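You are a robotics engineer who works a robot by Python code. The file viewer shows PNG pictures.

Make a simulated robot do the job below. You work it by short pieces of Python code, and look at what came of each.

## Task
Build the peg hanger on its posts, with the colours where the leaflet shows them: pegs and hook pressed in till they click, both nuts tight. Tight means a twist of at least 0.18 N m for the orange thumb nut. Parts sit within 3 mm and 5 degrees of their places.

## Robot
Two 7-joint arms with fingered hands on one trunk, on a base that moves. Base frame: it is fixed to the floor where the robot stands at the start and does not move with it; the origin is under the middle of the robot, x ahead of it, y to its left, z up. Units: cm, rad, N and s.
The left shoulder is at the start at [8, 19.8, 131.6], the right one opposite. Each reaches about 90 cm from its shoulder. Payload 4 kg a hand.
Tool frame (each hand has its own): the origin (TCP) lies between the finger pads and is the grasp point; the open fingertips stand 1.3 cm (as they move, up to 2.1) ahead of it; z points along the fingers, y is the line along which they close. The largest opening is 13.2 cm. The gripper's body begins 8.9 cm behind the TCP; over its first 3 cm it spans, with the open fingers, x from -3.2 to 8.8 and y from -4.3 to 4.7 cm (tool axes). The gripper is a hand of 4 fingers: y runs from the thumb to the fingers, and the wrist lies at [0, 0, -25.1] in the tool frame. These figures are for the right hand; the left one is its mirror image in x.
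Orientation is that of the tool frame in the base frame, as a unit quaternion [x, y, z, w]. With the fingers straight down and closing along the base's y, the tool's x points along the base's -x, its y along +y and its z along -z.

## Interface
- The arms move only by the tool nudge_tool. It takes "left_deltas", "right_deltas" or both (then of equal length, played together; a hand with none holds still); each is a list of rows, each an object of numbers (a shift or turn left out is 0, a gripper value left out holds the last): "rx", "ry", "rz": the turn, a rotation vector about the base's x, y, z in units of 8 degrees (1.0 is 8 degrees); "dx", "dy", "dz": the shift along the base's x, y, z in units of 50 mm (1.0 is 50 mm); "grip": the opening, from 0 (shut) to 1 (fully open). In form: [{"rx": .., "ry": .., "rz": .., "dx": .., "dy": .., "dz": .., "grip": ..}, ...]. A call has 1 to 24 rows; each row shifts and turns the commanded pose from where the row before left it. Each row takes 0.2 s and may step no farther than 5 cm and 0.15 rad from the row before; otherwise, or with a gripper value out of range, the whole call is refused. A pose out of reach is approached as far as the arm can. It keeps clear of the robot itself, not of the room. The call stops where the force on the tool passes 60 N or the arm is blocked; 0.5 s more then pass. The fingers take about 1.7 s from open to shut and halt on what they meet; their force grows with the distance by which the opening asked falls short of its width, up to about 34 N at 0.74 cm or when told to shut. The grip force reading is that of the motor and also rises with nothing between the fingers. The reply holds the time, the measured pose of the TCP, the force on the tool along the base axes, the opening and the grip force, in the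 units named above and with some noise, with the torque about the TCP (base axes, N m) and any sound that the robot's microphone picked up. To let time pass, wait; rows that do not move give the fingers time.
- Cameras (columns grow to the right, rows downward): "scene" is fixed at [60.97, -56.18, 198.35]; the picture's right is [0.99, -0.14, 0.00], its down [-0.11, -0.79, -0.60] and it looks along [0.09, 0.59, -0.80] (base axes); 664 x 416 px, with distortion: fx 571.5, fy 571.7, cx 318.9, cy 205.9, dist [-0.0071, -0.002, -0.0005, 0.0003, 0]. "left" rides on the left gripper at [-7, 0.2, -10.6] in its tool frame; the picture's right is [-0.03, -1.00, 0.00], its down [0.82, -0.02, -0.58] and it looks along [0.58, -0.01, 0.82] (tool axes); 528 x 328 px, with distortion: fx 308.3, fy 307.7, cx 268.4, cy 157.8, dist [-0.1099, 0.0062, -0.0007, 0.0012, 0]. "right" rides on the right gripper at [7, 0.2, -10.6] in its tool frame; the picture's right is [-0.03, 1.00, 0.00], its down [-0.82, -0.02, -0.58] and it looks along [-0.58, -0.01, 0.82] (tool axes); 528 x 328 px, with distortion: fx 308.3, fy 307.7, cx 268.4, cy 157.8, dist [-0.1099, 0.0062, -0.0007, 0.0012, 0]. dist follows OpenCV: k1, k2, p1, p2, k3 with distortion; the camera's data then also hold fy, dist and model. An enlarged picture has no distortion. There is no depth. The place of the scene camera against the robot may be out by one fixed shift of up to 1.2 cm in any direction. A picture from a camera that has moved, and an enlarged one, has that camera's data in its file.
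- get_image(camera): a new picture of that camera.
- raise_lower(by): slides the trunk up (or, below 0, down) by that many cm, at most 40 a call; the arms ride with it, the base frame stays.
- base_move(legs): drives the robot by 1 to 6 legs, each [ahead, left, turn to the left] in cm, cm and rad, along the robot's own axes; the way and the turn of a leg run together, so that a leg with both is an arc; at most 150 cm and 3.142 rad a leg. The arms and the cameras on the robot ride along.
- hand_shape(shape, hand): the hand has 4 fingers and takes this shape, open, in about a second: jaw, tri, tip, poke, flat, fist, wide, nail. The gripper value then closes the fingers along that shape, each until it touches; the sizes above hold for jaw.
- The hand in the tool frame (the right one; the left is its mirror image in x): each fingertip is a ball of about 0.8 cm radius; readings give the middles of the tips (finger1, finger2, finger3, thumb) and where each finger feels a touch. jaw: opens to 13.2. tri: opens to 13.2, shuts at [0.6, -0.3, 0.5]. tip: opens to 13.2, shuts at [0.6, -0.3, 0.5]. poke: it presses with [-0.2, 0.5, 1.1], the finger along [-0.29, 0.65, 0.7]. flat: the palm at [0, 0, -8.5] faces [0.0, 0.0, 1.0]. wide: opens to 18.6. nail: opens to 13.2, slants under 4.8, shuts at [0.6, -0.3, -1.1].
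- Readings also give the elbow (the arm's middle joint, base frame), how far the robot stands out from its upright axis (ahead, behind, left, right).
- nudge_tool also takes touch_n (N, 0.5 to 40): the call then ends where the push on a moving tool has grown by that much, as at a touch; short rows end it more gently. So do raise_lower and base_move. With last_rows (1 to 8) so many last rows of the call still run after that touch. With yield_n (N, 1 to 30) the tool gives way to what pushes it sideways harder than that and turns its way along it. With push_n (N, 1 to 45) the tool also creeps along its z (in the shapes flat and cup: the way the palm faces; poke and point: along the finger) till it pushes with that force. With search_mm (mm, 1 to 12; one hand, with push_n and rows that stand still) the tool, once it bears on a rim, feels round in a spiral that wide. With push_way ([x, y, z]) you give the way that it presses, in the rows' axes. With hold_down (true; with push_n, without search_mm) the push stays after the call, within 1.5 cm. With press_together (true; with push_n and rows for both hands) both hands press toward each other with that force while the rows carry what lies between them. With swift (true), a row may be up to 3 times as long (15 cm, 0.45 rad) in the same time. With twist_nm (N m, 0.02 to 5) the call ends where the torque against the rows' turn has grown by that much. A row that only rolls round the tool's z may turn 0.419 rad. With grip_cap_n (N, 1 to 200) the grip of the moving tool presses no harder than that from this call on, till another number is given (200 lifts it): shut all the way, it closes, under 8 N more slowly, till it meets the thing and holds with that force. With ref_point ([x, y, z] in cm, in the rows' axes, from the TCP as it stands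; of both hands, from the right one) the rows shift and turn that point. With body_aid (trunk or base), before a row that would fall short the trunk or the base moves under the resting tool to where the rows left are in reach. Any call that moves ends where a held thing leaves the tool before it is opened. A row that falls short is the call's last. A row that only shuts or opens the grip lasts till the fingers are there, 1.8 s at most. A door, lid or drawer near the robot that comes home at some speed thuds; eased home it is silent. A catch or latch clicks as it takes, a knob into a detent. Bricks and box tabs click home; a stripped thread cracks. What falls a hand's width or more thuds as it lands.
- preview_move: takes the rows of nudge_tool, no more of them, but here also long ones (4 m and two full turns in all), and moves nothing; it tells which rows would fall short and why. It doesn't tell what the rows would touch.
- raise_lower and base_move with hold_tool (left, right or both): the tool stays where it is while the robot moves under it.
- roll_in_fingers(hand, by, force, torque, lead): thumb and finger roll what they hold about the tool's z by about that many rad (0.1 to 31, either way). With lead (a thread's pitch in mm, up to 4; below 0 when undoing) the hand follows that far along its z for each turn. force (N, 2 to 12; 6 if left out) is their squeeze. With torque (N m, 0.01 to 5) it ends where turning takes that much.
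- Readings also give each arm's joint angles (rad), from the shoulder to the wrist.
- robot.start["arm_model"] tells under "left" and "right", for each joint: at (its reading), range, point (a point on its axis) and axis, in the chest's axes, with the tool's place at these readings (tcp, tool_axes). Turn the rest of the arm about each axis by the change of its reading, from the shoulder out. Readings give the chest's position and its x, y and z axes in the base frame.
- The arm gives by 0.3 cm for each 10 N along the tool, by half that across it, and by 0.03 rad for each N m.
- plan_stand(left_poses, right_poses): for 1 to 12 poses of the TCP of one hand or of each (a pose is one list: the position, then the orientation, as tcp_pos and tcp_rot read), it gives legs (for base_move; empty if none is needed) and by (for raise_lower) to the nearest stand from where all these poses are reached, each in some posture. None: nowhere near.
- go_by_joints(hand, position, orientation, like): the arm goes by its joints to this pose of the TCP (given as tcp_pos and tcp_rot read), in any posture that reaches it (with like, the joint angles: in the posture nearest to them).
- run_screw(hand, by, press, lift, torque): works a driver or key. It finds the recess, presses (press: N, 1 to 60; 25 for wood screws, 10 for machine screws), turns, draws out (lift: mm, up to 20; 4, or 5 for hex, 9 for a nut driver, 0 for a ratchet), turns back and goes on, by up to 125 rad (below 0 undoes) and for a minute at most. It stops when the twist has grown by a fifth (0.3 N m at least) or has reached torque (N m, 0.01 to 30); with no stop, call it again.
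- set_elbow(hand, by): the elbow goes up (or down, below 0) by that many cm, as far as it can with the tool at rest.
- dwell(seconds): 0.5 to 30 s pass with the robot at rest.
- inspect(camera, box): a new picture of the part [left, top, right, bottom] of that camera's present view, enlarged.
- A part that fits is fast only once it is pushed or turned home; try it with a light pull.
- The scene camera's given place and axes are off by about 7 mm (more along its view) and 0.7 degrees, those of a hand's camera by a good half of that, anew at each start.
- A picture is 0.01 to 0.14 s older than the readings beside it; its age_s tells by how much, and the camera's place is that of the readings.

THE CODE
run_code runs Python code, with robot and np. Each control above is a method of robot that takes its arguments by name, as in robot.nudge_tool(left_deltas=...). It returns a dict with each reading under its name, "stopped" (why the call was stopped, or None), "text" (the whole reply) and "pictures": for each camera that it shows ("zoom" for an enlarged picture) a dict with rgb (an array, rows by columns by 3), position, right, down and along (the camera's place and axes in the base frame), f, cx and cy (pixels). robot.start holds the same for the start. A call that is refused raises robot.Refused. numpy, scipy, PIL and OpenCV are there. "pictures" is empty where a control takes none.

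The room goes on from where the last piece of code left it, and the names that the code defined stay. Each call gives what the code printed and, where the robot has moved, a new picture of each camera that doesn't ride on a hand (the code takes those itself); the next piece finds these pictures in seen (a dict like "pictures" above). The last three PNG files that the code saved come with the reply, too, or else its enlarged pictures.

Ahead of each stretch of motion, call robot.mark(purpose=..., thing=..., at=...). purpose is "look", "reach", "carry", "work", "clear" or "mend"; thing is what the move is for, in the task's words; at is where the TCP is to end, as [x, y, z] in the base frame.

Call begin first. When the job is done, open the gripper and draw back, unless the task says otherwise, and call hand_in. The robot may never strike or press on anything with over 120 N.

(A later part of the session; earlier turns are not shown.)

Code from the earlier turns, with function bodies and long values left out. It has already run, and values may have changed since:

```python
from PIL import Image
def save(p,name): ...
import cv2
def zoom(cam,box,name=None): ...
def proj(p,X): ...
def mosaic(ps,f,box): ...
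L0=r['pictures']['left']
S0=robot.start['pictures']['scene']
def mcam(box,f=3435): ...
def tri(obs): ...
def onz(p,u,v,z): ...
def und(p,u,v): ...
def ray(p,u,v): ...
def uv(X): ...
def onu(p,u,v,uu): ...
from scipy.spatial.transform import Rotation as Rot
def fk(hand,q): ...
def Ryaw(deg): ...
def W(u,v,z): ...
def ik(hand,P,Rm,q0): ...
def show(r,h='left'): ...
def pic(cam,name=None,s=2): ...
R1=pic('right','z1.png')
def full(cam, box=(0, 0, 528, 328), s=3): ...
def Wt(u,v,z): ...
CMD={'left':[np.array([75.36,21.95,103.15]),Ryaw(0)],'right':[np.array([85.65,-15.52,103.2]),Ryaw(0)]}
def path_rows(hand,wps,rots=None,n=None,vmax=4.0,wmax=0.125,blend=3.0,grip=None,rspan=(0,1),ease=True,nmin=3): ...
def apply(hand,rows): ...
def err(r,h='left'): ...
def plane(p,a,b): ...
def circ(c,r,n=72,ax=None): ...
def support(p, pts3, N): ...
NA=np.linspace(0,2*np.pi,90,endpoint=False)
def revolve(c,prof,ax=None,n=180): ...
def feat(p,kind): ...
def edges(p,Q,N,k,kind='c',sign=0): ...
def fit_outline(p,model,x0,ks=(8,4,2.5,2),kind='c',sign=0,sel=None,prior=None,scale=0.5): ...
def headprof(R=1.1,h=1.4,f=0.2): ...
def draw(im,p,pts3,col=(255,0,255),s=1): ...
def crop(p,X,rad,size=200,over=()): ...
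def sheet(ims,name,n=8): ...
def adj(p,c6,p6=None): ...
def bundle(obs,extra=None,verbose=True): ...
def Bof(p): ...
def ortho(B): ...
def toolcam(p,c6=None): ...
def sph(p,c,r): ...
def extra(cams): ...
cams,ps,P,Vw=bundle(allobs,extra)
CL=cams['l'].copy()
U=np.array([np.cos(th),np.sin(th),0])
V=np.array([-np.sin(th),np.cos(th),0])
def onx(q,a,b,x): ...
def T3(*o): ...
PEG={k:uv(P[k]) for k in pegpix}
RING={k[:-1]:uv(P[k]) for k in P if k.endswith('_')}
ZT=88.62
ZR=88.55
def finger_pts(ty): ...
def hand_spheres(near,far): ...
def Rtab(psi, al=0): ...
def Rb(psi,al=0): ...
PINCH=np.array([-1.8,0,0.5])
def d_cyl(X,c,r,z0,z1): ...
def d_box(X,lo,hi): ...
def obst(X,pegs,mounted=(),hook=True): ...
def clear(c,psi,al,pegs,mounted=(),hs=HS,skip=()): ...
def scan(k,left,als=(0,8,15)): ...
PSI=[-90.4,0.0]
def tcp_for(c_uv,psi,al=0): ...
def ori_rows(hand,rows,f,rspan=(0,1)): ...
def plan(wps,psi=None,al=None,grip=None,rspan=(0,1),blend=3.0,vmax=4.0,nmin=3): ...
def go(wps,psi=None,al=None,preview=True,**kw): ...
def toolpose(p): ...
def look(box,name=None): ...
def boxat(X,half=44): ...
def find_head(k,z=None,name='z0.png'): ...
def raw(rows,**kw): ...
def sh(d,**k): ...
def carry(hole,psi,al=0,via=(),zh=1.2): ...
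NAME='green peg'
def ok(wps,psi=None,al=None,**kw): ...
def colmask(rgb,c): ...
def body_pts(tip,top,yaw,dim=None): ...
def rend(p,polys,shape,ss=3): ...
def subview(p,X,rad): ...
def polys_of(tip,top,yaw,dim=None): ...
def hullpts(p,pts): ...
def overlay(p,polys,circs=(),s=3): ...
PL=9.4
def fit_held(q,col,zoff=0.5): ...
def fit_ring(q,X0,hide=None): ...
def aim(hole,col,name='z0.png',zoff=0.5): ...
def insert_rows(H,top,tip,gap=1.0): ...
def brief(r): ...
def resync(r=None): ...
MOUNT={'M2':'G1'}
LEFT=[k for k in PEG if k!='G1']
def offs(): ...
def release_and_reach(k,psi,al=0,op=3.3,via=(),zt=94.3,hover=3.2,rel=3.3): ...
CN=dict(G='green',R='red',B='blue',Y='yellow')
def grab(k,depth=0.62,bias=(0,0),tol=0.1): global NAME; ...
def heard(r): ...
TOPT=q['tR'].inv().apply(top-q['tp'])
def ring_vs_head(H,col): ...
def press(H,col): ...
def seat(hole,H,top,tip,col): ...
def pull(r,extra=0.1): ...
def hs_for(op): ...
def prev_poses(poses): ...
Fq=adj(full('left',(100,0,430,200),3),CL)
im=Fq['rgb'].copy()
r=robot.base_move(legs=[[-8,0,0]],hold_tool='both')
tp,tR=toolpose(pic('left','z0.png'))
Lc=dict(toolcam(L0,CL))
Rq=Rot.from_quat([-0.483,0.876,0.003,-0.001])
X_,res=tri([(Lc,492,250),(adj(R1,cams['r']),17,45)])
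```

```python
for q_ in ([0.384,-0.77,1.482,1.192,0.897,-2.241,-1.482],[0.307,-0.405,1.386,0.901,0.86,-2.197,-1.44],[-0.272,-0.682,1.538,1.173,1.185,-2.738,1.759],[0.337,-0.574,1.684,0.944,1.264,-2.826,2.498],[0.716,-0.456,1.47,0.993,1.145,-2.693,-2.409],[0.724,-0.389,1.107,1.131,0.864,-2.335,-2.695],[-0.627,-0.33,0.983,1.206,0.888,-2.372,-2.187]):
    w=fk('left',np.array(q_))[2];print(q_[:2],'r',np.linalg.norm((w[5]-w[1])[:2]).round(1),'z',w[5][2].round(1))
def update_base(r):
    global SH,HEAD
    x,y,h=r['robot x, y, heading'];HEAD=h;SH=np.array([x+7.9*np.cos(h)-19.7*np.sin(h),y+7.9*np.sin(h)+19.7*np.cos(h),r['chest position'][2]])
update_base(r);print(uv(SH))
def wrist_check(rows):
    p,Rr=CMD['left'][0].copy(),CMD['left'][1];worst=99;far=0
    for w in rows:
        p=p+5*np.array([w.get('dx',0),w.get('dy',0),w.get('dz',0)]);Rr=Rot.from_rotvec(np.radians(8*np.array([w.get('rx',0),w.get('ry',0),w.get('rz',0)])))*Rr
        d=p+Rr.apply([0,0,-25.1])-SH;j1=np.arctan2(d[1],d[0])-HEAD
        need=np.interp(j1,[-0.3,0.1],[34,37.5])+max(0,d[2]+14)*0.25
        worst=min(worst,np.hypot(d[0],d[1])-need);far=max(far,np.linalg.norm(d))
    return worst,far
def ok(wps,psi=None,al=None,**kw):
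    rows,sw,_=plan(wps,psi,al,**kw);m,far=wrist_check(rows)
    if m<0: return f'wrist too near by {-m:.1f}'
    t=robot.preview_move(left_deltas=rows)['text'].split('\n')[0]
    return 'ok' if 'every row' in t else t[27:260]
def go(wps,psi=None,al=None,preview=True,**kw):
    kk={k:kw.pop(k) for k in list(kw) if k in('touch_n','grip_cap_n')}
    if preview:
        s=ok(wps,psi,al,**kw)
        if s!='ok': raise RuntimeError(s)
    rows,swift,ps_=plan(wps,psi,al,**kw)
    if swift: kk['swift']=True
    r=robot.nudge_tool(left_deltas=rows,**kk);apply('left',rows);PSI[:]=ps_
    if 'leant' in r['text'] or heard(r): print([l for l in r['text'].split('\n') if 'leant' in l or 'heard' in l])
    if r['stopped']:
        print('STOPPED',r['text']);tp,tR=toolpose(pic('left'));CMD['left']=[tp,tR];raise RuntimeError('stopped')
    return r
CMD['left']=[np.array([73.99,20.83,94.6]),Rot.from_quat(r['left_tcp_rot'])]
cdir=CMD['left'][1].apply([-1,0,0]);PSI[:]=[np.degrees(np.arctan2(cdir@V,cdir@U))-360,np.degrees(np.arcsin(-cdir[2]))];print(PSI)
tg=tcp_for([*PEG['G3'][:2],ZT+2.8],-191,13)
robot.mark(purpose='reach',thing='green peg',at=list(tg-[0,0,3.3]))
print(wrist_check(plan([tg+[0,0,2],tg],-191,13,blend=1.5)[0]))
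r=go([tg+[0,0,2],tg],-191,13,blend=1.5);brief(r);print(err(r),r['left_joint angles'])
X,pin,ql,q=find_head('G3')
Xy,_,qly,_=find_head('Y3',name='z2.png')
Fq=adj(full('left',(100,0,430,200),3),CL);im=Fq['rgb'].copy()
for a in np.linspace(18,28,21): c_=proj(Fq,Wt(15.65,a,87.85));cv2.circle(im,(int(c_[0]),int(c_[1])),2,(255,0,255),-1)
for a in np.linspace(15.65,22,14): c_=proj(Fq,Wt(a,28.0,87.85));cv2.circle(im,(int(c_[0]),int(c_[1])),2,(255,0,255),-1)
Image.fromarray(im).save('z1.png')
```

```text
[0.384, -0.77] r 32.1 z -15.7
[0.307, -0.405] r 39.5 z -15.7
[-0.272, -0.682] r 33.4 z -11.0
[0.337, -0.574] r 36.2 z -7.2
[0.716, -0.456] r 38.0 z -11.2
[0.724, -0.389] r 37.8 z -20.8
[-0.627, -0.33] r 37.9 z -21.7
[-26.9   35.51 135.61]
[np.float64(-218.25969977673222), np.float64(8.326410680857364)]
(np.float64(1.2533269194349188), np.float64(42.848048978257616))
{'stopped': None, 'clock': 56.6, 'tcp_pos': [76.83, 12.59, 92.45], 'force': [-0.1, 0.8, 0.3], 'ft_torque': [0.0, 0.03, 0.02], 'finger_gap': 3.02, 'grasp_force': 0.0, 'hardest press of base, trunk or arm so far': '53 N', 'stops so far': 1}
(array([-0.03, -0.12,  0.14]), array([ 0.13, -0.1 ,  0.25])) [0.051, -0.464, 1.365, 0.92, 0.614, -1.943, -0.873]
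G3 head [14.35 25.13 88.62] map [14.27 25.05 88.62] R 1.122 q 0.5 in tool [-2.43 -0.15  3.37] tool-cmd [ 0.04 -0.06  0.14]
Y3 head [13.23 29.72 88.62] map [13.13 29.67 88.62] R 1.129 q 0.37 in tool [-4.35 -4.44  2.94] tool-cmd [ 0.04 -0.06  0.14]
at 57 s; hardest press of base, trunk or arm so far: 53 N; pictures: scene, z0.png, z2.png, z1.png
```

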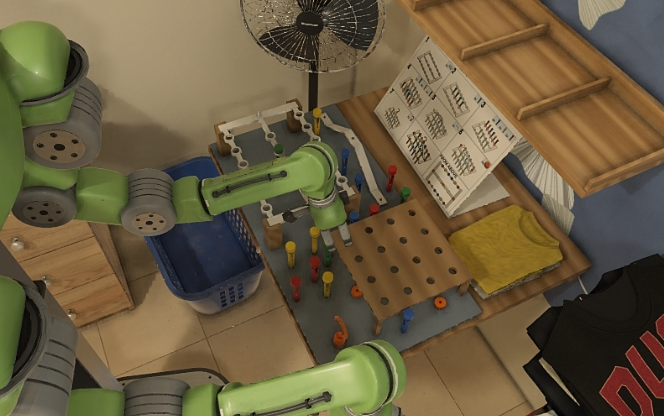

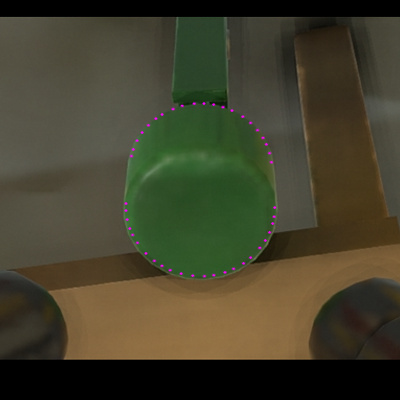

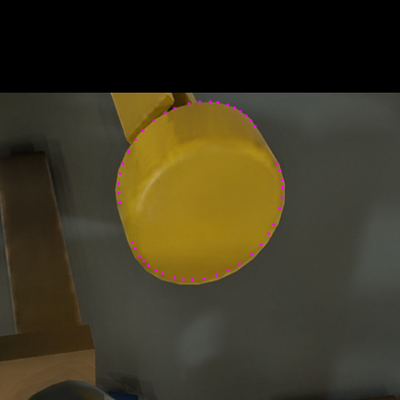

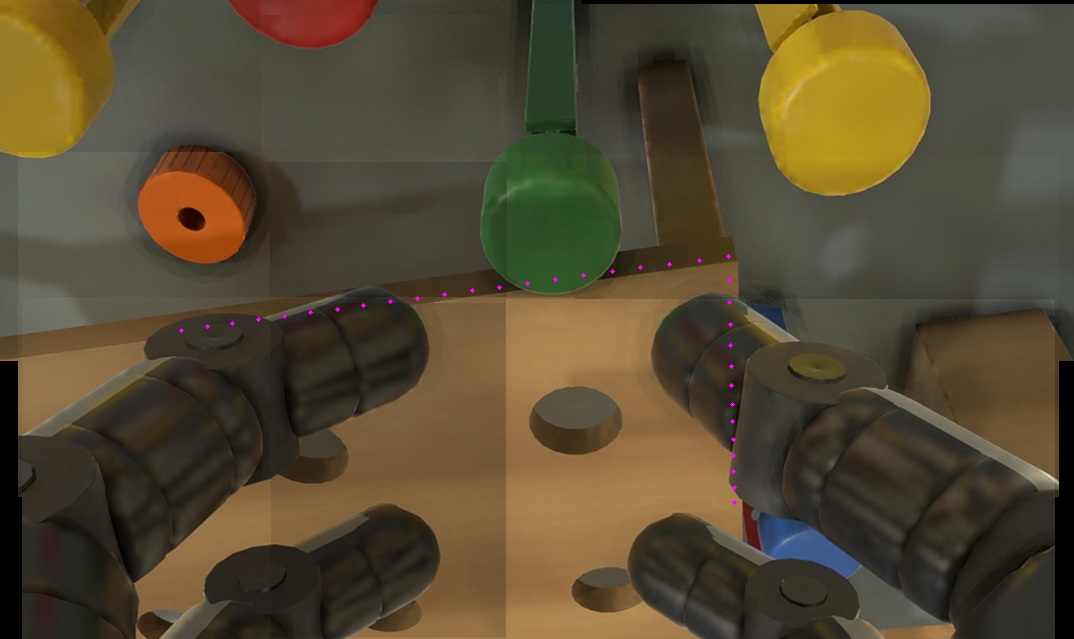

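```python
def grab(k,depth=0.58,bias=(0,0),tol=0.1):
    global NAME
    NAME=CN[k[0]]+' peg'
    X,pin,ql,q=find_head(k)
    if ql<0.3 or np.linalg.norm(uv(X)[:2]-PEG[k][:2])>0.7: raise RuntimeError('head not found as mapped')
    b=bias[0]*U+bias[1]*V
    t=CMD['left'][0]+X-[0,0,depth]-pin+b
    r=go([t+[0,0,2.2],t],vmax=1.6,blend=0.8,preview=False)
    X2,pin,ql,q=find_head(k);d=X2-[0,0,depth]-pin;print('left to do',d,'force',r['left_force'])
    if ql<0.3 or np.linalg.norm(d-b)>0.5 or np.linalg.norm(r['left_force'])>3: raise RuntimeError('not beside the head')
    rows=[sh(d)] if np.linalg.norm(d)>tol else []
    r=raw(rows+[dict(grip=0.0),dict(dx=0)],grip_cap_n=22);print('held',r['left_finger_gap'],r['left_grasp_force'],r.get('left_touch'),r['left_force'],heard(r),r['left_fingertips'])
    t=r.get('left_touch')
    if not t or t[0] is None or t[3] is None or r['left_finger_gap']<1.1: raise RuntimeError('no hold')
    LEFT.remove(k)
    return r
def aim(hole,col,name='z0.png',zoff=0.45):
    global TOPT
    p=pic('left');tp,tR=toolpose(p);pin=tp+tR.apply(PINCH)
    q=look(boxat(pin-[0,0,3.2],116));top,tip,yaw,c=fit_held(q,col,zoff)
    pol=polys_of(tip,top,yaw);hide=cv2.dilate(rend(q,pol,q['rgb'].shape[:2]),np.ones((7,7)))
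    H,ql=fit_ring(q,Wt(*RING[hole]),hide)
    sv=subview(q,top-[0,0,4],3.9);Image.fromarray(overlay(sv,pol,[circ(H,.89,36),circ(H,1.31,36)],2)).save(name)
    lean=np.degrees((top-tip)[:2]/PL);TOPT=q['tR'].inv().apply(top-q['tp'])
    print(hole,'hole',uv(H),'map',RING[hole],'q',round(ql,2),'| tip',uv(tip),'lean',lean,'cost',round(c),'top in tool',TOPT,'| hole-tip',H-tip)
    return H,top,tip,q,ql,c
r=grab('G3',0.52)
r=carry('M4',-270,13,via=[(17,35)],zh=0.9);brief(r);print(r['left_joint angles'])
H,top,tip,q,ql,c=aim('M4','G','z1.png')
```

```text
G3 head [14.35 25.13 88.62] map [14.27 25.05 88.62] R 1.121 q 0.49 in tool [-2.43 -0.15  3.37] tool-cmd [ 0.04 -0.06  0.14]
G3 head [14.28 25.07 88.62] map [14.27 25.05 88.62] R 1.112 q 0.66 in tool [-1.66  0.02 -0.07] tool-cmd [-0.01 -0.12  0.07]
left to do [ 0.01 -0.02  0.07] force [-0.8, 0.5, 0.5]
held 1.37 4.2 [[-1.79, 1.22, 0.48], [1.43, 0.49, 1.3], [1.48, -0.53, 1.18], [-1.88, -1.09, 0.61]] [0.1, 0.7, 1.3] [] [[-1.73, 1.97, 0.48], [1.81, 0.67, 0.65], [1.87, -0.81, 0.52], [-1.88, -1.84, 0.52]]
{'stopped': None, 'clock': 63.3, 'tcp_pos': [71.11, 29.39, 99.39], 'force': [-0.5, 0.5, 0.1], 'ft_torque': [0.02, 0.03, -0.03], 'finger_gap': 1.22, 'grasp_force': 9.7, 'hardest press of base, trunk or arm so far': '53 N', 'stops so far': 1}
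[0.6, -0.171, 1.4, 0.684, 1.283, -2.58, -2.297]
M4 hole [15.57 44.16 88.55] map [15.61 44.23 88.55] q 0.86 | tip [15.44 43.95 89.62] lean [0.93 0.09] cost 24 top in tool [-1.52  0.03 -0.  ] | hole-tip [ 0.06  0.25 -1.07]
at 63 s; hardest press of base, trunk or arm so far: 53 N; pictures: scene, z0.png, z1.png
```

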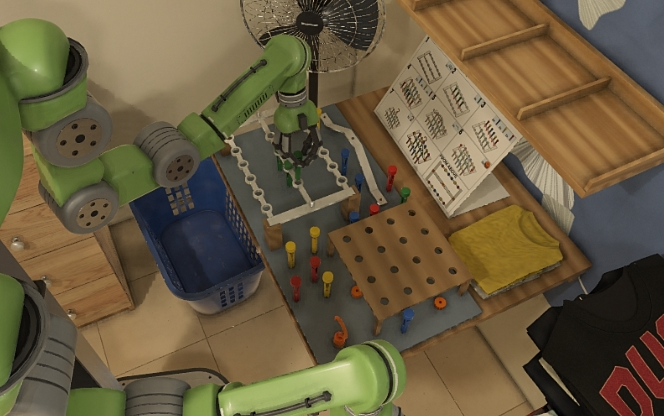

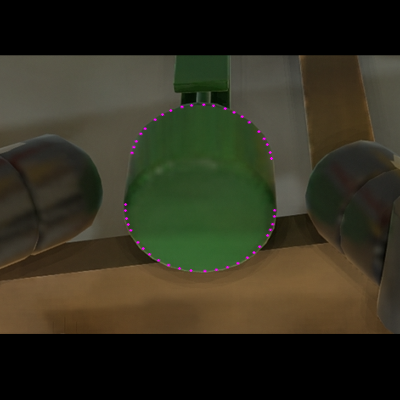

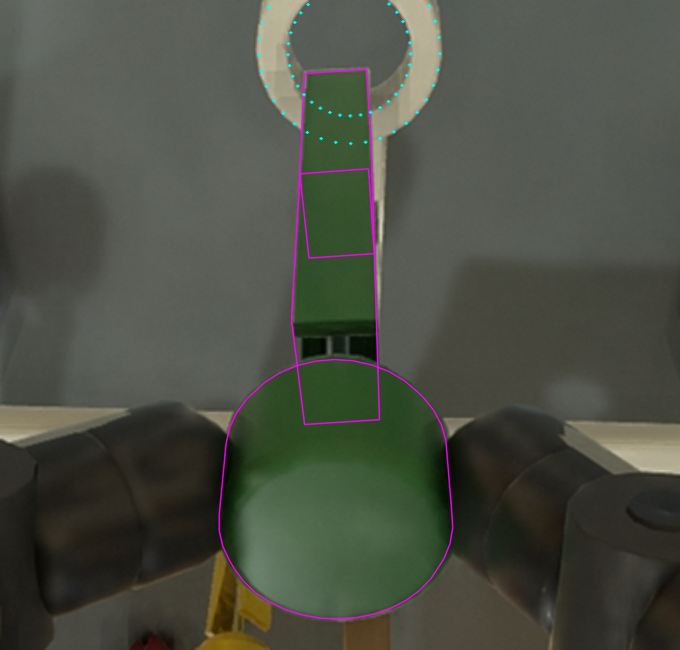

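```python
def press(H,col,over=0.8):
    d,gap=ring_vs_head(H,col);rows=[]
    if gap>1.5:
        n=int(np.ceil((gap-1.0)/1.3));rows=[sh(d/n-[0,0,(gap-1.0)/n])]*n;d=d*0;gap=1.0
    tot=gap+over;off=offs()
    robot.mark(purpose='work',thing=NAME,at=list(CMD['left'][0]-[0,0,gap]))
    r=raw(rows+[sh(d*0.8+[0,0,-0.25])]+[sh([0,0,-(tot-0.25)/4])]*4,touch_n=15);brief(r);print(heard(r),err(r)[0],r['left_fingertips'],r.get('left_touch'))
    if r['stopped']: resync();CMD['left'][0][2]-=0.05*max(0,r['left_force'][2])
    r['off']=off
    return r
def brief(r):
    print({k.replace('left_',''):v for k,v in r.items() if k in('clock','stopped','left_tcp_pos','left_force','left_ft_torque','left_finger_gap','left_grasp_force') or 'leant' in k})
def snapped(r): return any('snap' in h or 'click' in h for h in heard(r))
def sbox(X,half=55):
    c_=proj(adj(S0,cams['s']),X);return [int(c_[0])-half,int(c_[1]-half*0.627),int(c_[0])+half,int(c_[1]+half*0.627)]
r=seat('M4',H,top,tip,'G')
if snapped(r): r=pull(r,0.05)
zoom('scene',sbox(H),'z1.png');
```

```text
{'stopped': "stopped in row 7 (left hand): the force on the tool changed by as much as was asked; the commanded pose now lies on the row's line, as far along as the tool got", 'clock': 66.7, 'tcp_pos': [71.19, 29.82, 93.77], 'force': [-0.9, -0.5, -1.2], 'ft_torque': [-0.03, 0.01, 0.01], 'finger_gap': 1.3, 'grasp_force': 22.0}
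Traceback (most recent call last):
  File "code53", line 17, in <module>
    r=seat('M4',H,top,tip,'G')
  File "code43", line 22, in seat
    if r['stopped']: resync();raise RuntimeError('touch on the way in')
                              ^^^^^^^^^^^^^^^^^^^^^^^^^^^^^^^^^^^^^^^^^
RuntimeError: touch on the way in
at 67 s; hardest press of base, trunk or arm so far: 53 N; pictures: scene
```

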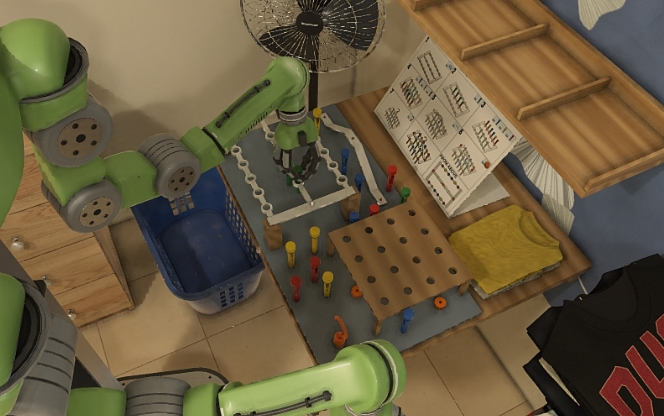

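```python
d,gap=ring_vs_head(H,'G');q=look(boxat(H,100),'z0.png');tp2=q['tp']+q['tR'].apply(TOPT)
x,ql=fit_outline(q,lambda y:revolve([y[0],y[1],tp2[2]],headprof(1.115,1.5),n=90),tp2[:2],ks=(14,8,4,2),sel=np.abs(np.sin(NA))>0.45);print(x-tp2[:2])
zoom('scene',sbox(H),'z1.png');
```

```text
ring-head [-0.02 -0.12  0.  ] q 0.69 gap 3.3
[-0.04 -0.06]
at 67 s; hardest press of base, trunk or arm so far: 53 N; pictures: z2.png, z0.png, z1.png
```

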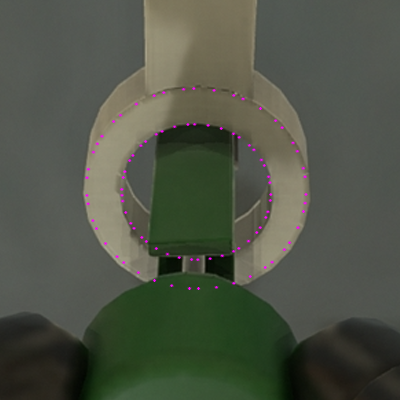

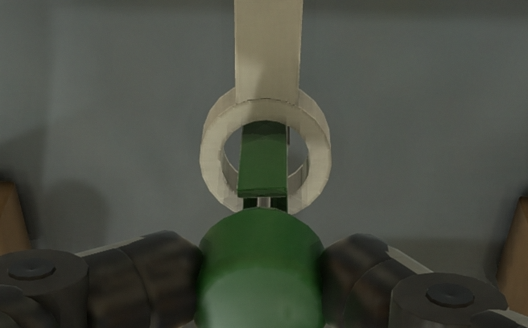

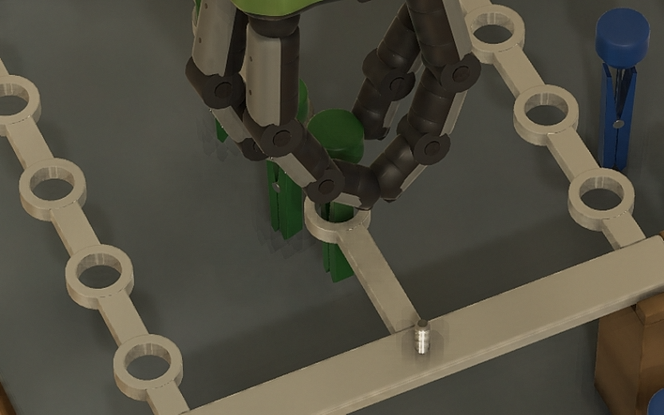

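```python
def seat(hole,H,top,tip,col):
    r=raw(insert_rows(H,top,tip),touch_n=12);brief(r)
    if r['stopped']:
        resync()
        if r['left_force'][2]>3 or r['left_tcp_pos'][2]>96.5: raise RuntimeError('touch on the way in')
    return press(H,col)
r=press(H,'G')
if snapped(r): r=pull(r,0.05)
zoom('scene',sbox(H),'z1.png');
```

```text
ring-head [-0.02 -0.12  0.  ] q 0.68 gap 3.3
{'stopped': None, 'clock': 69.3, 'tcp_pos': [71.26, 29.92, 90.03], 'force': [-0.6, -0.1, 6.4], 'ft_torque': [0.06, 0.06, 0.0], 'finger_gap': 1.41, 'grasp_force': 22.3}
['heard: snap'] [0.18 0.14 0.48] [[-1.8, 1.73, 0.38], [1.74, 0.39, 0.33], [1.79, -0.47, 0.24], [-1.89, -1.51, 0.43]] [[-1.79, 1.18, 0.44], None, None, [-1.77, -0.93, 0.41]]
pull 0.53 [0.5, -0.6, -0.9] None [] z 90.16
at 70 s; hardest press of base, trunk or arm so far: 53 N; pictures: scene, z2.png, z1.png
```

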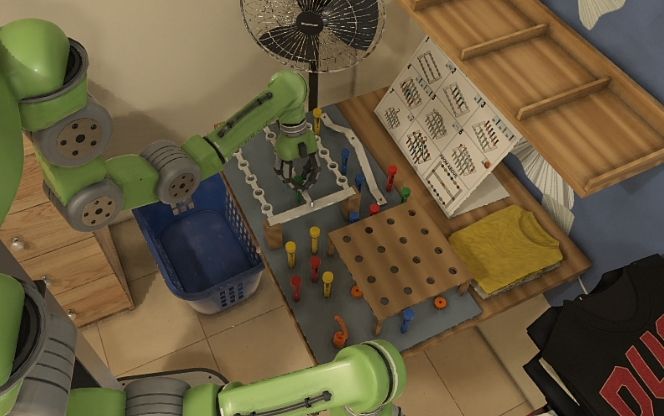

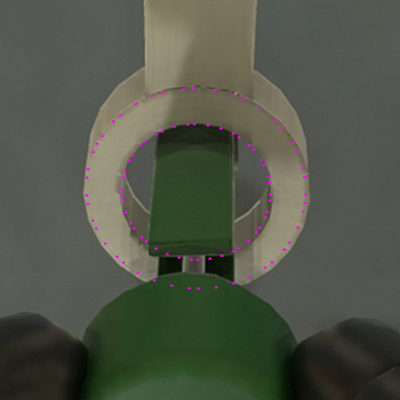

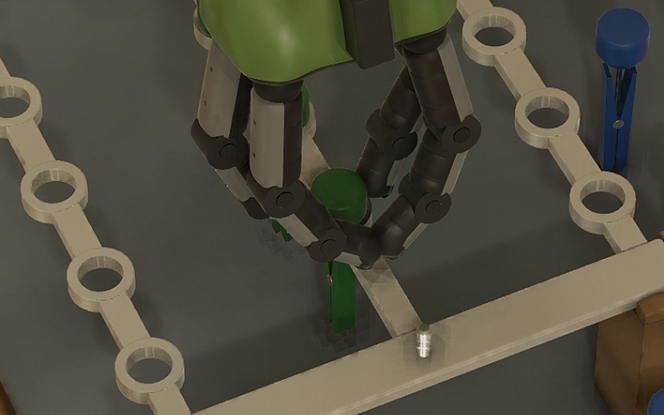

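```python
MOUNT['M4']='G3'
Sc=adj(S0,cams['s'])
print('floor-wall',uv(onz(Sc,479,331,0)),uv(onz(Sc,531,405,0)),'table back corner',uv(onz(Sc,592,265,78.8)))
za=adj(zoom('scene',[554,100,664,210],'z0.png'),cams['s']);zb=adj(zoom('scene',[500,60,664,163],'z1.png'),cams['s'])
print(za['f'],zb['f'])
```

```text
floor-wall [75.47 16.24  0.  ] [ 75.76 -14.06   0.  ] table back corner [72.35 -2.17 78.8 ]
2151.9 2295.4
at 70 s; hardest press of base, trunk or arm so far: 53 N; pictures: z0.png, z1.png
```

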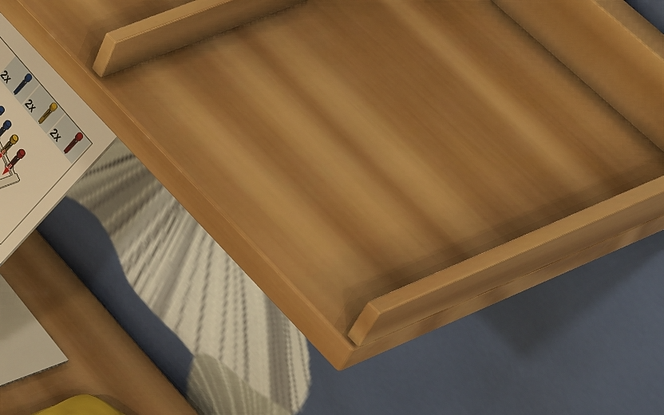

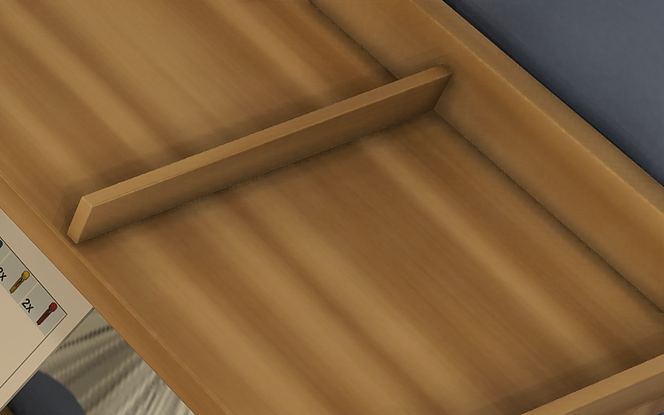

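```python
for uw in (72.5,75.5):
    a=onu(zb,560,100,uw);zt=a[2];b=onz(zb,560,128,zt);ub=uv(b)[0];cbk=onu(zb,560,222,ub);zbd=cbk[2]
    fr=onz(za,347,350,zbd);fb=onu(za,340,370,uv(fr)[0])
    print('wall',uw,'rail top',uv(a),'rail front u',ub.round(1),'board top z',zbd.round(1),'front corner',uv(fr),'underside',uv(fb),'front edge left',uv(onz(Sc,399,0,fb[2])))
# how far the wrist housing stands out: from the present picture
zw=adj(zoom('scene',[230,55,350,175],'z0.png'),cams['s']);tp,tR=toolpose(pic('left'))
im=zw['rgb'].copy()
w=tp+tR.apply([0,0,-25.1])
for R_ in (5,7):
    for q_ in proj(zw,sph(zw,w,R_)[::4]): cv2.circle(im,(int(q_[0]),int(q_[1])),1,(255,0,255),-1)
Image.fromarray(im).save('z0.png')
```

```text
wall 72.5 rail top [ 72.5   11.83 124.51] rail front u 71.1 board top z 120.6 front corner [ 48.54  -2.28 120.64] underside [ 48.54  -2.52 119.41] front edge left [ 49.16  60.53 119.41]
wall 75.5 rail top [ 75.5   13.37 122.14] rail front u 74.0 board top z 118.1 front corner [ 50.76  -1.2  118.14] underside [ 50.76  -1.44 116.87] front edge left [ 51.4   63.66 116.87]
at 70 s; hardest press of base, trunk or arm so far: 53 N; pictures: z0.png
```

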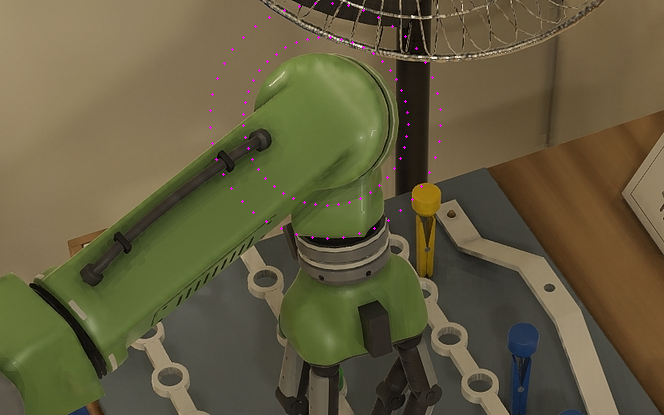

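```python
_obst=obst
def obst(X,pegs,mounted=(),hook=True):
    D=_obst(X,pegs,mounted,hook);D['shelf']=d_box(X,[48,-10,116],[70,70,125]);return D
def wrist_check(rows):
    p,Rr=CMD['left'][0].copy(),CMD['left'][1];worst=99;far=0
    for w in rows:
        p=p+5*np.array([w.get('dx',0),w.get('dy',0),w.get('dz',0)]);Rr=Rot.from_rotvec(np.radians(8*np.array([w.get('rx',0),w.get('ry',0),w.get('rz',0)])))*Rr
        d=p+Rr.apply([0,0,-25.1])-SH;j1=np.arctan2(d[1],d[0])-HEAD
        need=np.interp(j1,[-0.3,-0.1,0.2],[33.5,35,37.5])+max(0,d[2]+12)*0.25
        worst=min(worst,np.hypot(d[0],d[1])-need);far=max(far,np.linalg.norm(d))
    return worst,far
HS=hs_for(3.3)
for k in ['G4']: scan(k,LEFT,(6,8))
def drive(du,dv,hold=None):
    """shift the base by du, dv along the table's axes"""
    d=du*U+dv*V;c,s=np.cos(HEAD),np.sin(HEAD);old=SH.copy();t0=toolpose(pic('left'))
    kw={} if hold is None else dict(hold_tool=hold)
    r=robot.base_move(legs=[[float(c*d[0]+s*d[1]),float(-s*d[0]+c*d[1]),0.0]],**kw);update_base(r)
    tp,tR=toolpose(pic('left'));CMD['left']=[0.5*(tp+np.array(r['left_tcp_pos']))-[0,0,0.1],Rot.from_quat(r['left_tcp_rot'])]
    print('shoulder',uv(SH),'tcp',uv(tp),r['stopped'],[l for l in r['text'].split('\n') if 'leant' in l or 'heard' in l],r['left_joint angles'][:3],r['right_joint angles'][:3]);return r
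du,dv=5.4,0.5
tg=tcp_for([PEG['G4'][0]-du,PEG['G4'][1]-dv,ZT+3.4],-105,7);p0=CMD['left'][0]
wps=[np.r_[p0[:2],95],np.r_[tg[:2],94.5],tg];kw=dict(blend=[2,1.5],rspan=(0.12,0.97))
print(ok(wps,-105,7,**kw),len(plan(wps,-105,7,**kw)[0]),plan(wps,-105,7,**kw)[1])
robot.mark(purpose='clear',thing='green peg',at=list(p0));r=raw([dict(grip=3.3/13.2)])
robot.mark(purpose='reach',thing='green peg',at=list(tcp_for([*PEG['G4'][:2],88],-105,7)))
r=go(wps,-105,7,**kw);brief(r)
r=drive(du,dv)
X,pin,ql,q=find_head('G4');print(uv(pin));pic('left','z1.png');
```

```text
G4 6 [(-90, np.float64(1.94), 'board'), (-100, np.float64(1.66), 'board'), (-80, np.float64(1.49), 'board'), (-110, np.float64(1.31), 'board'), (-70, np.float64(1.04), 'board')]
G4 8 [(-90, np.float64(1.94), 'board'), (-100, np.float64(1.66), 'board'), (-80, np.float64(1.47), 'board'), (-110, np.float64(1.31), 'board'), (-70, np.float64(1.02), 'board')]
ok 24 True
{'stopped': None, 'clock': 77.7, 'tcp_pos': [91.14, 24.86, 92.87], 'force': [0.1, 0.7, 0.0], 'ft_torque': [0.02, 0.05, 0.02], 'finger_gap': 3.26, 'grasp_force': 0.0}
shoulder [-21.48  35.87 135.42] tcp [38.75 32.53 92.6 ] None [] [0.202, 0.805, 0.567] [0.042, -0.368, 1.492]
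G4 head [38.09 30.84 88.62] map [38.05 30.74 88.62] R 1.124 q 0.52 in tool [-2.26 -0.18  3.74] tool-cmd [-0.05  0.04  0.04]
[38.3  30.86 91.89]
at 79 s; hardest press of base, trunk or arm so far: 53 N; pictures: scene, z0.png, z1.png
```

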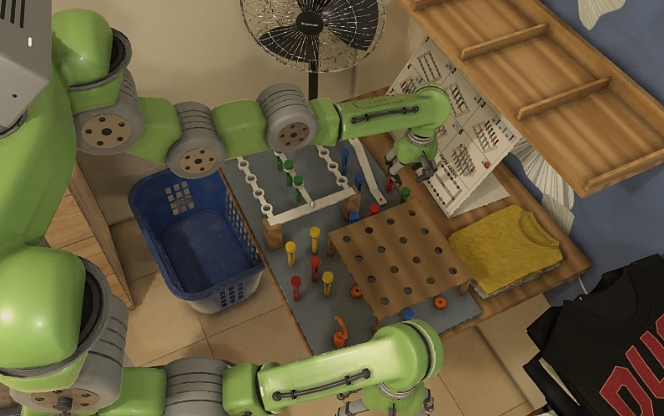

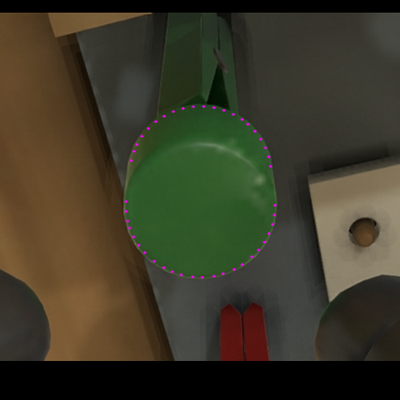

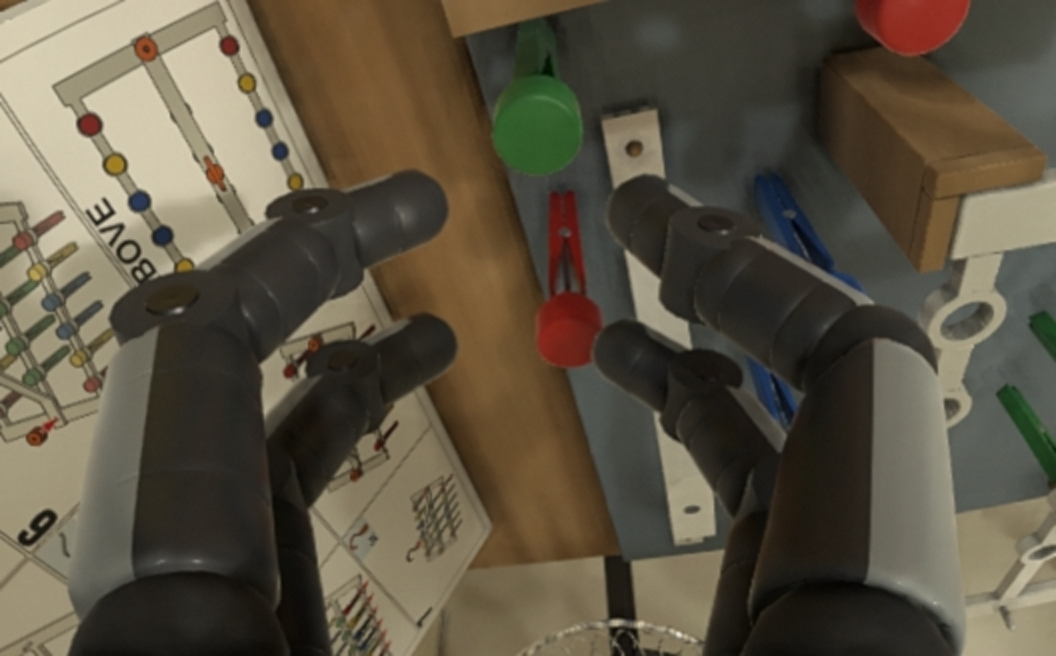

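```python
def place(k,hole,psi,al,via=()):
    r=carry(hole,psi,al,via=via,zh=1.0)
    H,top,tip,q,ql,c=aim(hole,k[0],'z0.png')
    if ql<0.6 or np.linalg.norm((uv(H)-RING[hole])[:2])>0.45 or np.linalg.norm((top-tip)[:2])>0.42 or c>450 or np.linalg.norm((H-tip)[:2])>0.8 or tip[2]-H[2]<0.4: raise RuntimeError('check the aim')
    return finish(k,hole,H,top,tip)
def finish(k,hole,H,top,tip):
    r=seat(hole,H,top,tip,k[0])
    if not snapped(r) and r['left_force'][2]<12 and abs(r['left_tcp_pos'][2]-90.15)<0.6:
        r=raw([sh([0,0,-0.2])]*2,touch_n=9);brief(r);print('more',heard(r))
        if r['stopped']: resync();CMD['left'][0][2]-=0.05*max(0,r['left_force'][2])
    if not snapped(r): zoom('scene',sbox(H),'z1.png');raise RuntimeError('no click')
    r=pull(r,0.12);MOUNT[hole]=k;zoom('scene',sbox(H),'z1.png');return r
print(prev_poses([([*PEG['G4'][:2],88.0],-105,7)]))
r=grab('G4')
r=place('G4','M1',-90,7)
```

```text
every row is in reach
G4 head [38.09 30.84 88.62] map [38.05 30.74 88.62] R 1.124 q 0.56 in tool [-2.26 -0.18  3.74] tool-cmd [-0.05  0.04  0.04]
G4 head [38.19 30.84 88.62] map [38.05 30.74 88.62] R 1.114 q 0.57 in tool [-1.68  0.36  0.09] tool-cmd [-0.32 -0.02  0.21]
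left to do [ 0.35  0.09 -0.16] force [-1.0, -0.5, -0.1]
held 1.28 4.1 None [0.0, -0.4, -0.8] [] [[-1.77, 2.03, 0.49], [1.75, 0.54, 0.6], [1.81, -0.98, 0.54], [-1.9, -1.88, 0.53]]
Traceback (most recent call last):
  File "code59", line 15, in <module>
    r=grab('G4')
  File "code52", line 15, in grab
    if not t or t[0] is None or t[3] is None or r['left_finger_gap']<1.1: raise RuntimeError('no hold')
                                                                          ^^^^^^^^^^^^^^^^^^^^^^^^^^^^^
RuntimeError: no hold
at 82 s; hardest press of base, trunk or arm so far: 53 N; pictures: scene, z0.png
```

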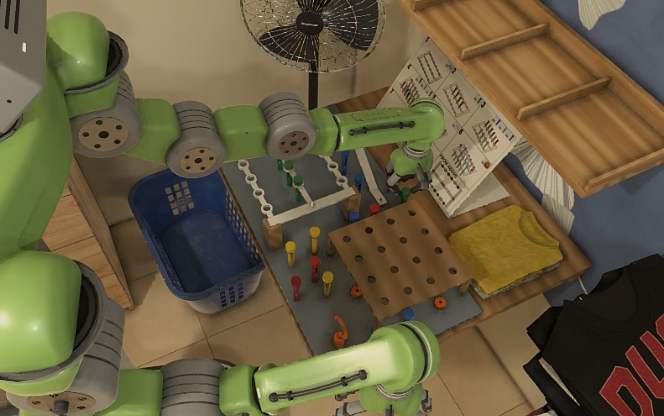

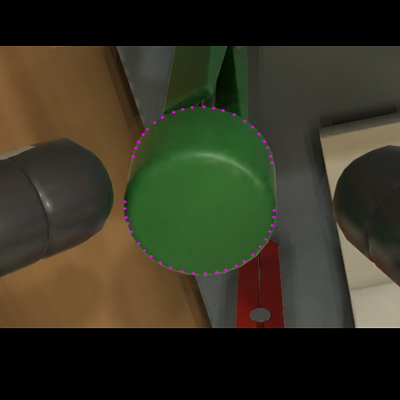

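```python
r=robot.dwell(seconds=0.6);print(r['left_finger_gap'],r['left_grasp_force'],r.get('left_touch'),r['left_force'],r['left_fingertips'],r['clock'])
pic('left','z1.png');
```

```text
1.07 21.5 [[-1.85, 1.22, 0.51], None, None, [-1.81, -1.01, 0.58]] [-1.1, -0.5, 0.3] [[-1.79, 1.56, 0.4], [1.81, 0.36, 0.58], [1.81, -0.59, 0.52], [-1.86, -1.48, 0.48]] 83.0
at 83 s; hardest press of base, trunk or arm so far: 53 N; pictures: scene, z1.png
```

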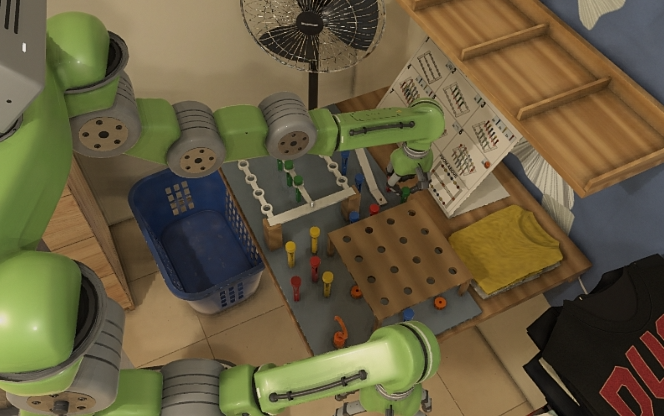

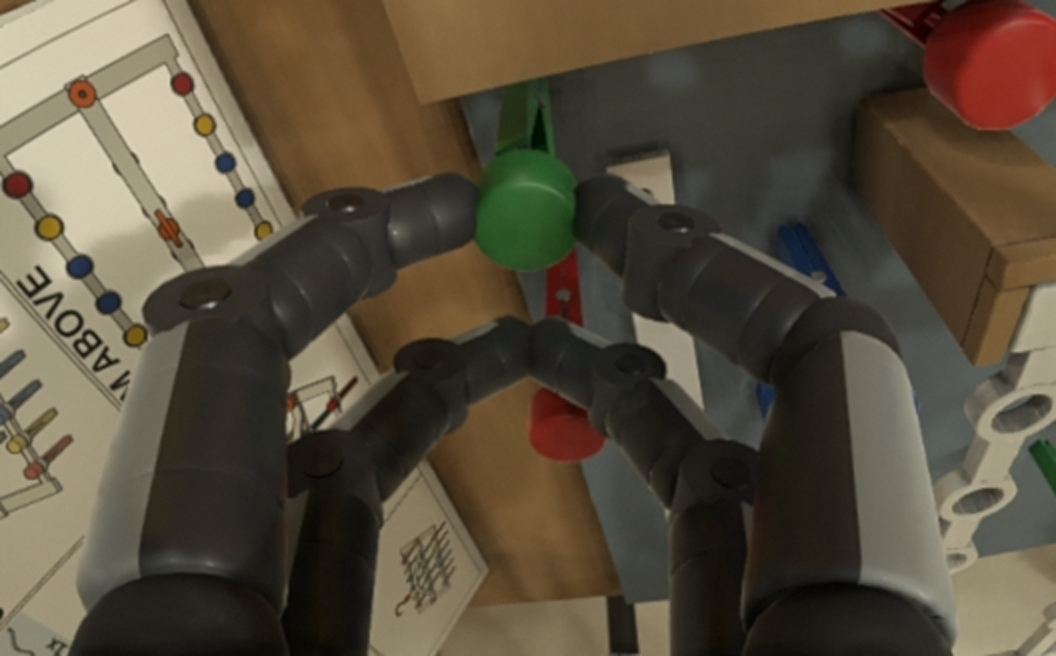

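```python
def grab(k,depth=0.58,bias=(0,0),tol=0.1):
    global NAME
    NAME=CN[k[0]]+' peg'
    X,pin,ql,q=find_head(k)
    if ql<0.3 or np.linalg.norm(uv(X)[:2]-PEG[k][:2])>0.7: raise RuntimeError('head not found as mapped')
    b=bias[0]*U+bias[1]*V
    t=CMD['left'][0]+X-[0,0,depth]-pin+b
    r=go([t+[0,0,2.2],t],vmax=1.6,blend=0.8)
    X2,pin,ql,q=find_head(k,name='z2.png');d=X2-[0,0,depth]-pin;print('left to do',d,'force',r['left_force'])
    if ql<0.3 or np.linalg.norm(d-b)>0.55 or np.linalg.norm(r['left_force'])>3: raise RuntimeError('not beside the head')
    rows=[sh(d)] if np.linalg.norm(d)>tol else []
    r=raw(rows+[dict(grip=0.0)]+[dict(dx=0)]*3,grip_cap_n=22)
    t=r.get('left_touch')
    if not t or t[0] is None or t[3] is None or r['left_grasp_force']<8: r=robot.dwell(seconds=0.5);t=r.get('left_touch')
    print('held',r['left_finger_gap'],r['left_grasp_force'],t,r['left_force'],heard(r),r['left_fingertips'])
    f=r['left_fingertips']
    if not t or t[0] is None or t[3] is None or f[0][1]-f[3][1]<2.6: raise RuntimeError('no hold')
    LEFT.remove(k)
    return r
LEFT.remove('G4')
r=place('G4','M1',-90,7)
```

```text
M1 hole [15.65 61.24 88.55] map [15.6  61.18 88.55] q 0.89 | tip [15.85 61.29 89.75] lean [-1.1  -0.52] cost 170 top in tool [-1.64  0.04 -0.03] | hole-tip [-0.17 -0.1  -1.19]
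{'stopped': None, 'clock': 90.1, 'tcp_pos': [64.83, 49.02, 91.42], 'force': [-0.6, -0.9, 4.6], 'ft_torque': [-0.09, 0.02, -0.03], 'finger_gap': 1.11, 'grasp_force': 21.7}
ring-head [0.01 0.16 0.  ] q 0.71 gap 1.11
{'stopped': None, 'clock': 91.5, 'tcp_pos': [64.83, 49.07, 89.81], 'force': [-0.9, -2.4, 11.1], 'ft_torque': [-0.24, -0.04, -0.02], 'finger_gap': 1.12, 'grasp_force': 22.3}
['heard: snap'] [-0.37 -0.04  0.85] [[-1.79, 1.56, 0.4], [1.81, 0.36, 0.58], [1.81, -0.59, 0.52], [-1.98, -1.54, 0.34]] [[-1.75, 1.21, 0.43], None, None, [-1.78, -1.02, 0.41]]
pull 1.03 [1.0, -3.6, -3.0] None [] z 90.31
at 93 s; hardest press of base, trunk or arm so far: 53 N; pictures: scene, z0.png, z2.png, z1.png
```

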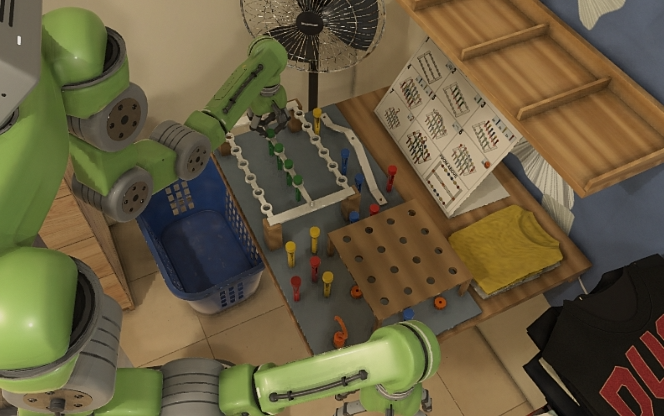

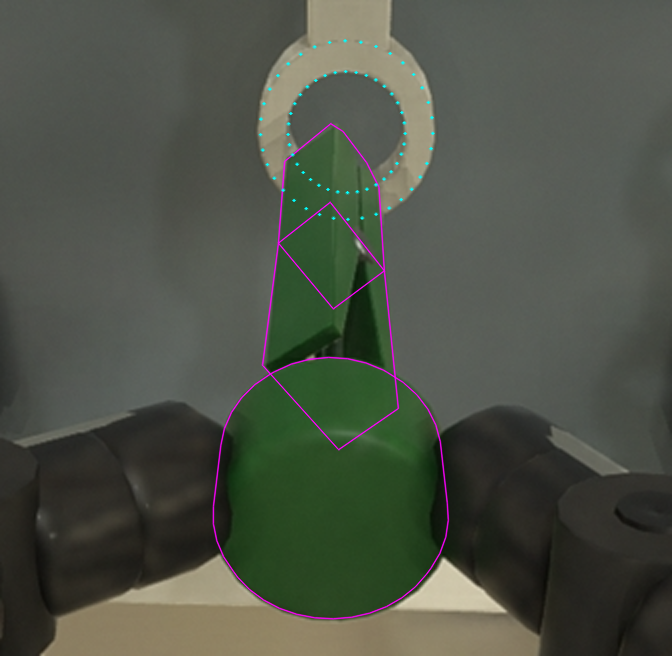

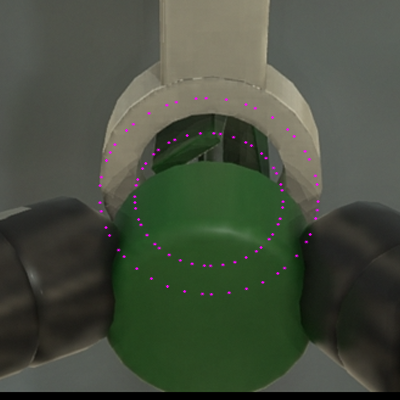

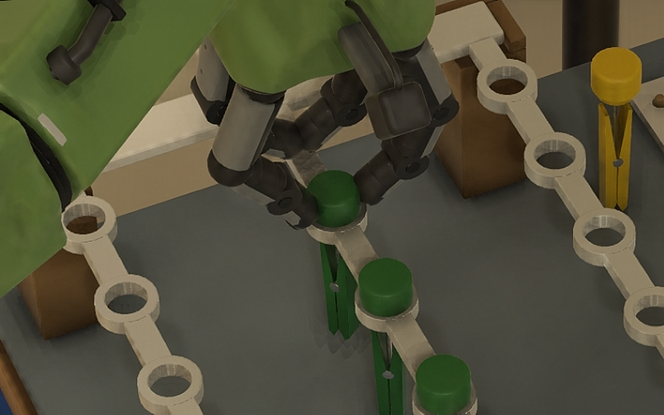

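```python
def fit_ring_multi(q,X0,hide):
    toc=q['position']-X0;toc[2]=0;toc/=np.linalg.norm(toc)
    res=[fit_ring(q,X0+toc*s,hide) for s in (0,0.2,-0.2)]
    return max(res,key=lambda t:t[1])
def ring_vs_head(H,col):
    q=look(boxat(H,80));tp2=q['tp']+q['tR'].apply(TOPT)
    hide=rend(q,[revolve(tp2,headprof(1.115,1.5),n=36)],q['rgb'].shape[:2])
    pin=q['tp']+q['tR'].apply(PINCH-[0,0,0.1]);yv=q['tR'].apply([0,1,0])
    for s in (1,-1): hide=np.maximum(hide,rend(q,[np.vstack([sph(q,pin+s*1.5*yv,0.85)[::6],sph(q,pin+s*3.2*yv+[0,0,1.6],0.95)[::6]])],hide.shape))
    H2,ql=fit_ring_multi(q,H,cv2.dilate(hide,np.ones((7,7))));d=np.r_[(H2-tp2)[:2],0];gap=tp2[2]-1.5-H[2];print('ring-head',d,'q',round(ql,2),'gap',gap.round(2))
    Image.fromarray(crop(q,H,2.4,400,[circ(H2,.89),circ(H2,1.31)])).save('z2.png')
    if ql<0.75 or np.linalg.norm(d)>0.3: d=np.zeros(3)
    return d,gap
def pull(r,extra=0.0):
    e=0.5*(err(r)[0][2]-offs()[2]);up=float(np.clip(e+extra,0.3,1.1))
    r=raw([sh([0,0,up/2]),sh([0,0,up/2]),{'dx':0},{'dx':0}]);print('pull',round(up,2),r['left_force'],r['stopped'],heard(r),'z',r['left_tcp_pos'][2]);LAST['fz']=r['left_force'][2];return r
LAST={'fz':-3.0}
def release_and_reach(k,psi,al=0,op=3.3,via=(),zt=94.3,hover=3.0,rel=None,shift=(0,0)):
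    off=offs()*[0.5,0.5,0];p0=CMD['left'][0];rel=op if rel is None else rel
    tg=tcp_for([PEG[k][0]-shift[0],PEG[k][1]-shift[1],ZT+hover],psi,al)+off
    wps=[np.r_[p0[:2],zt]]+[Wt(a,b,zt) for a,b in via]+[np.r_[tg[:2],max(zt,tg[2]+1.2)],tg]
    Lg=np.linalg.norm(np.diff(np.array([p0]+wps),axis=0),axis=1)
    kw=dict(blend=[2.0]+[5]*len(via)+[1.5],rspan=(min(0.4,0.65*Lg[0]/Lg.sum()),0.95),vmax=4.6)
    s=ok(wps,psi,al,**kw)
    if s!='ok': raise RuntimeError(s)
    if rel:
        robot.mark(purpose='clear',thing=NAME,at=list(p0));r=raw(([sh([0,0,-0.25])] if LAST['fz']<-2 else [])+[dict(grip=rel/13.2)])
        if heard(r): print(heard(r))
        if r['left_finger_gap']<rel-0.4: raise RuntimeError('not open')
    robot.mark(purpose='reach',thing=CN[k[0]]+' peg',at=list(tcp_for([*PEG[k][:2],ZT-0.6],psi,al)))
    return go(wps,psi,al,preview=False,**kw)
lf=list(LEFT);mo=list(MOUNT)
for k,pp,h,hp,al in [('Y4',-180,'F2',-270,7),('B4',-180,'F3',-270,7),('B3',-175,'F4',-270,7),('R4',-160,'F1',-90,7),('Y1',-285,'F5',-270,7),('R3',-264,'F6',-270,13)]:
    lf.remove(k)
    a=[(p_,float(round(clear(np.r_[PEG[k][:2],ZT-0.58],p_,al,lf,mo)[0],2))) for p_ in (pp-40,pp-20,pp-8,pp,pp+8,pp+20,pp+40)]
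    b=[(p_,float(round(clear(np.r_[RING[h][:2],ZR+0.92],p_,al,lf,mo,skip=('rings',))[0],2))) for p_ in (hp-40,hp-20,hp,hp+20,hp+40)]
    mo.append(h);print(k,a,'\n   ',h,b)
```

```text
Y4 [(-220, 0.67), (-200, 1.34), (-188, 2.0), (-180, 1.89), (-172, 1.41), (-160, 0.76), (-140, 0.14)] 
    F2 [(-310, 0.52), (-290, 0.61), (-270, 0.85), (-250, 0.61), (-230, 0.52)]
B4 [(-220, 0.5), (-200, 1.45), (-188, 2.16), (-180, 2.6), (-172, 2.29), (-160, 1.64), (-140, 0.57)] 
    F3 [(-310, 0.52), (-290, 0.61), (-270, 0.86), (-250, 0.61), (-230, 0.52)]
B3 [(-215, -0.21), (-195, 0.56), (-183, 1.2), (-175, 1.63), (-167, 1.78), (-155, 1.23), (-135, 0.27)] 
    F4 [(-310, 0.53), (-290, 0.61), (-270, 0.86), (-250, 0.61), (-230, 0.53)]
R4 [(-200, 4.77), (-180, 4.85), (-168, 4.82), (-160, 4.77), (-152, 4.69), (-140, 4.52), (-120, 4.14)] 
    F1 [(-130, 0.38), (-110, 0.51), (-90, 0.51), (-70, 0.51), (-50, 0.36)]
Y1 [(-325, 0.23), (-305, 1.19), (-293, 1.24), (-285, 1.15), (-277, 1.11), (-265, 1.13), (-245, 0.62)] 
    F5 [(-310, 0.53), (-290, 0.61), (-270, 0.86), (-250, 0.61), (-230, 0.53)]
R3 [(-304, -0.59), (-284, 0.08), (-272, 0.07), (-264, 0.04), (-256, 0.08), (-244, -0.38), (-224, -0.61)] 
    F6 [(-310, 0.37), (-290, 0.76), (-270, 0.86), (-250, 0.76), (-230, 0.39)]
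at 93 s; hardest press of base, trunk or arm so far: 53 N; pictures: none, as the robot has not moved
```

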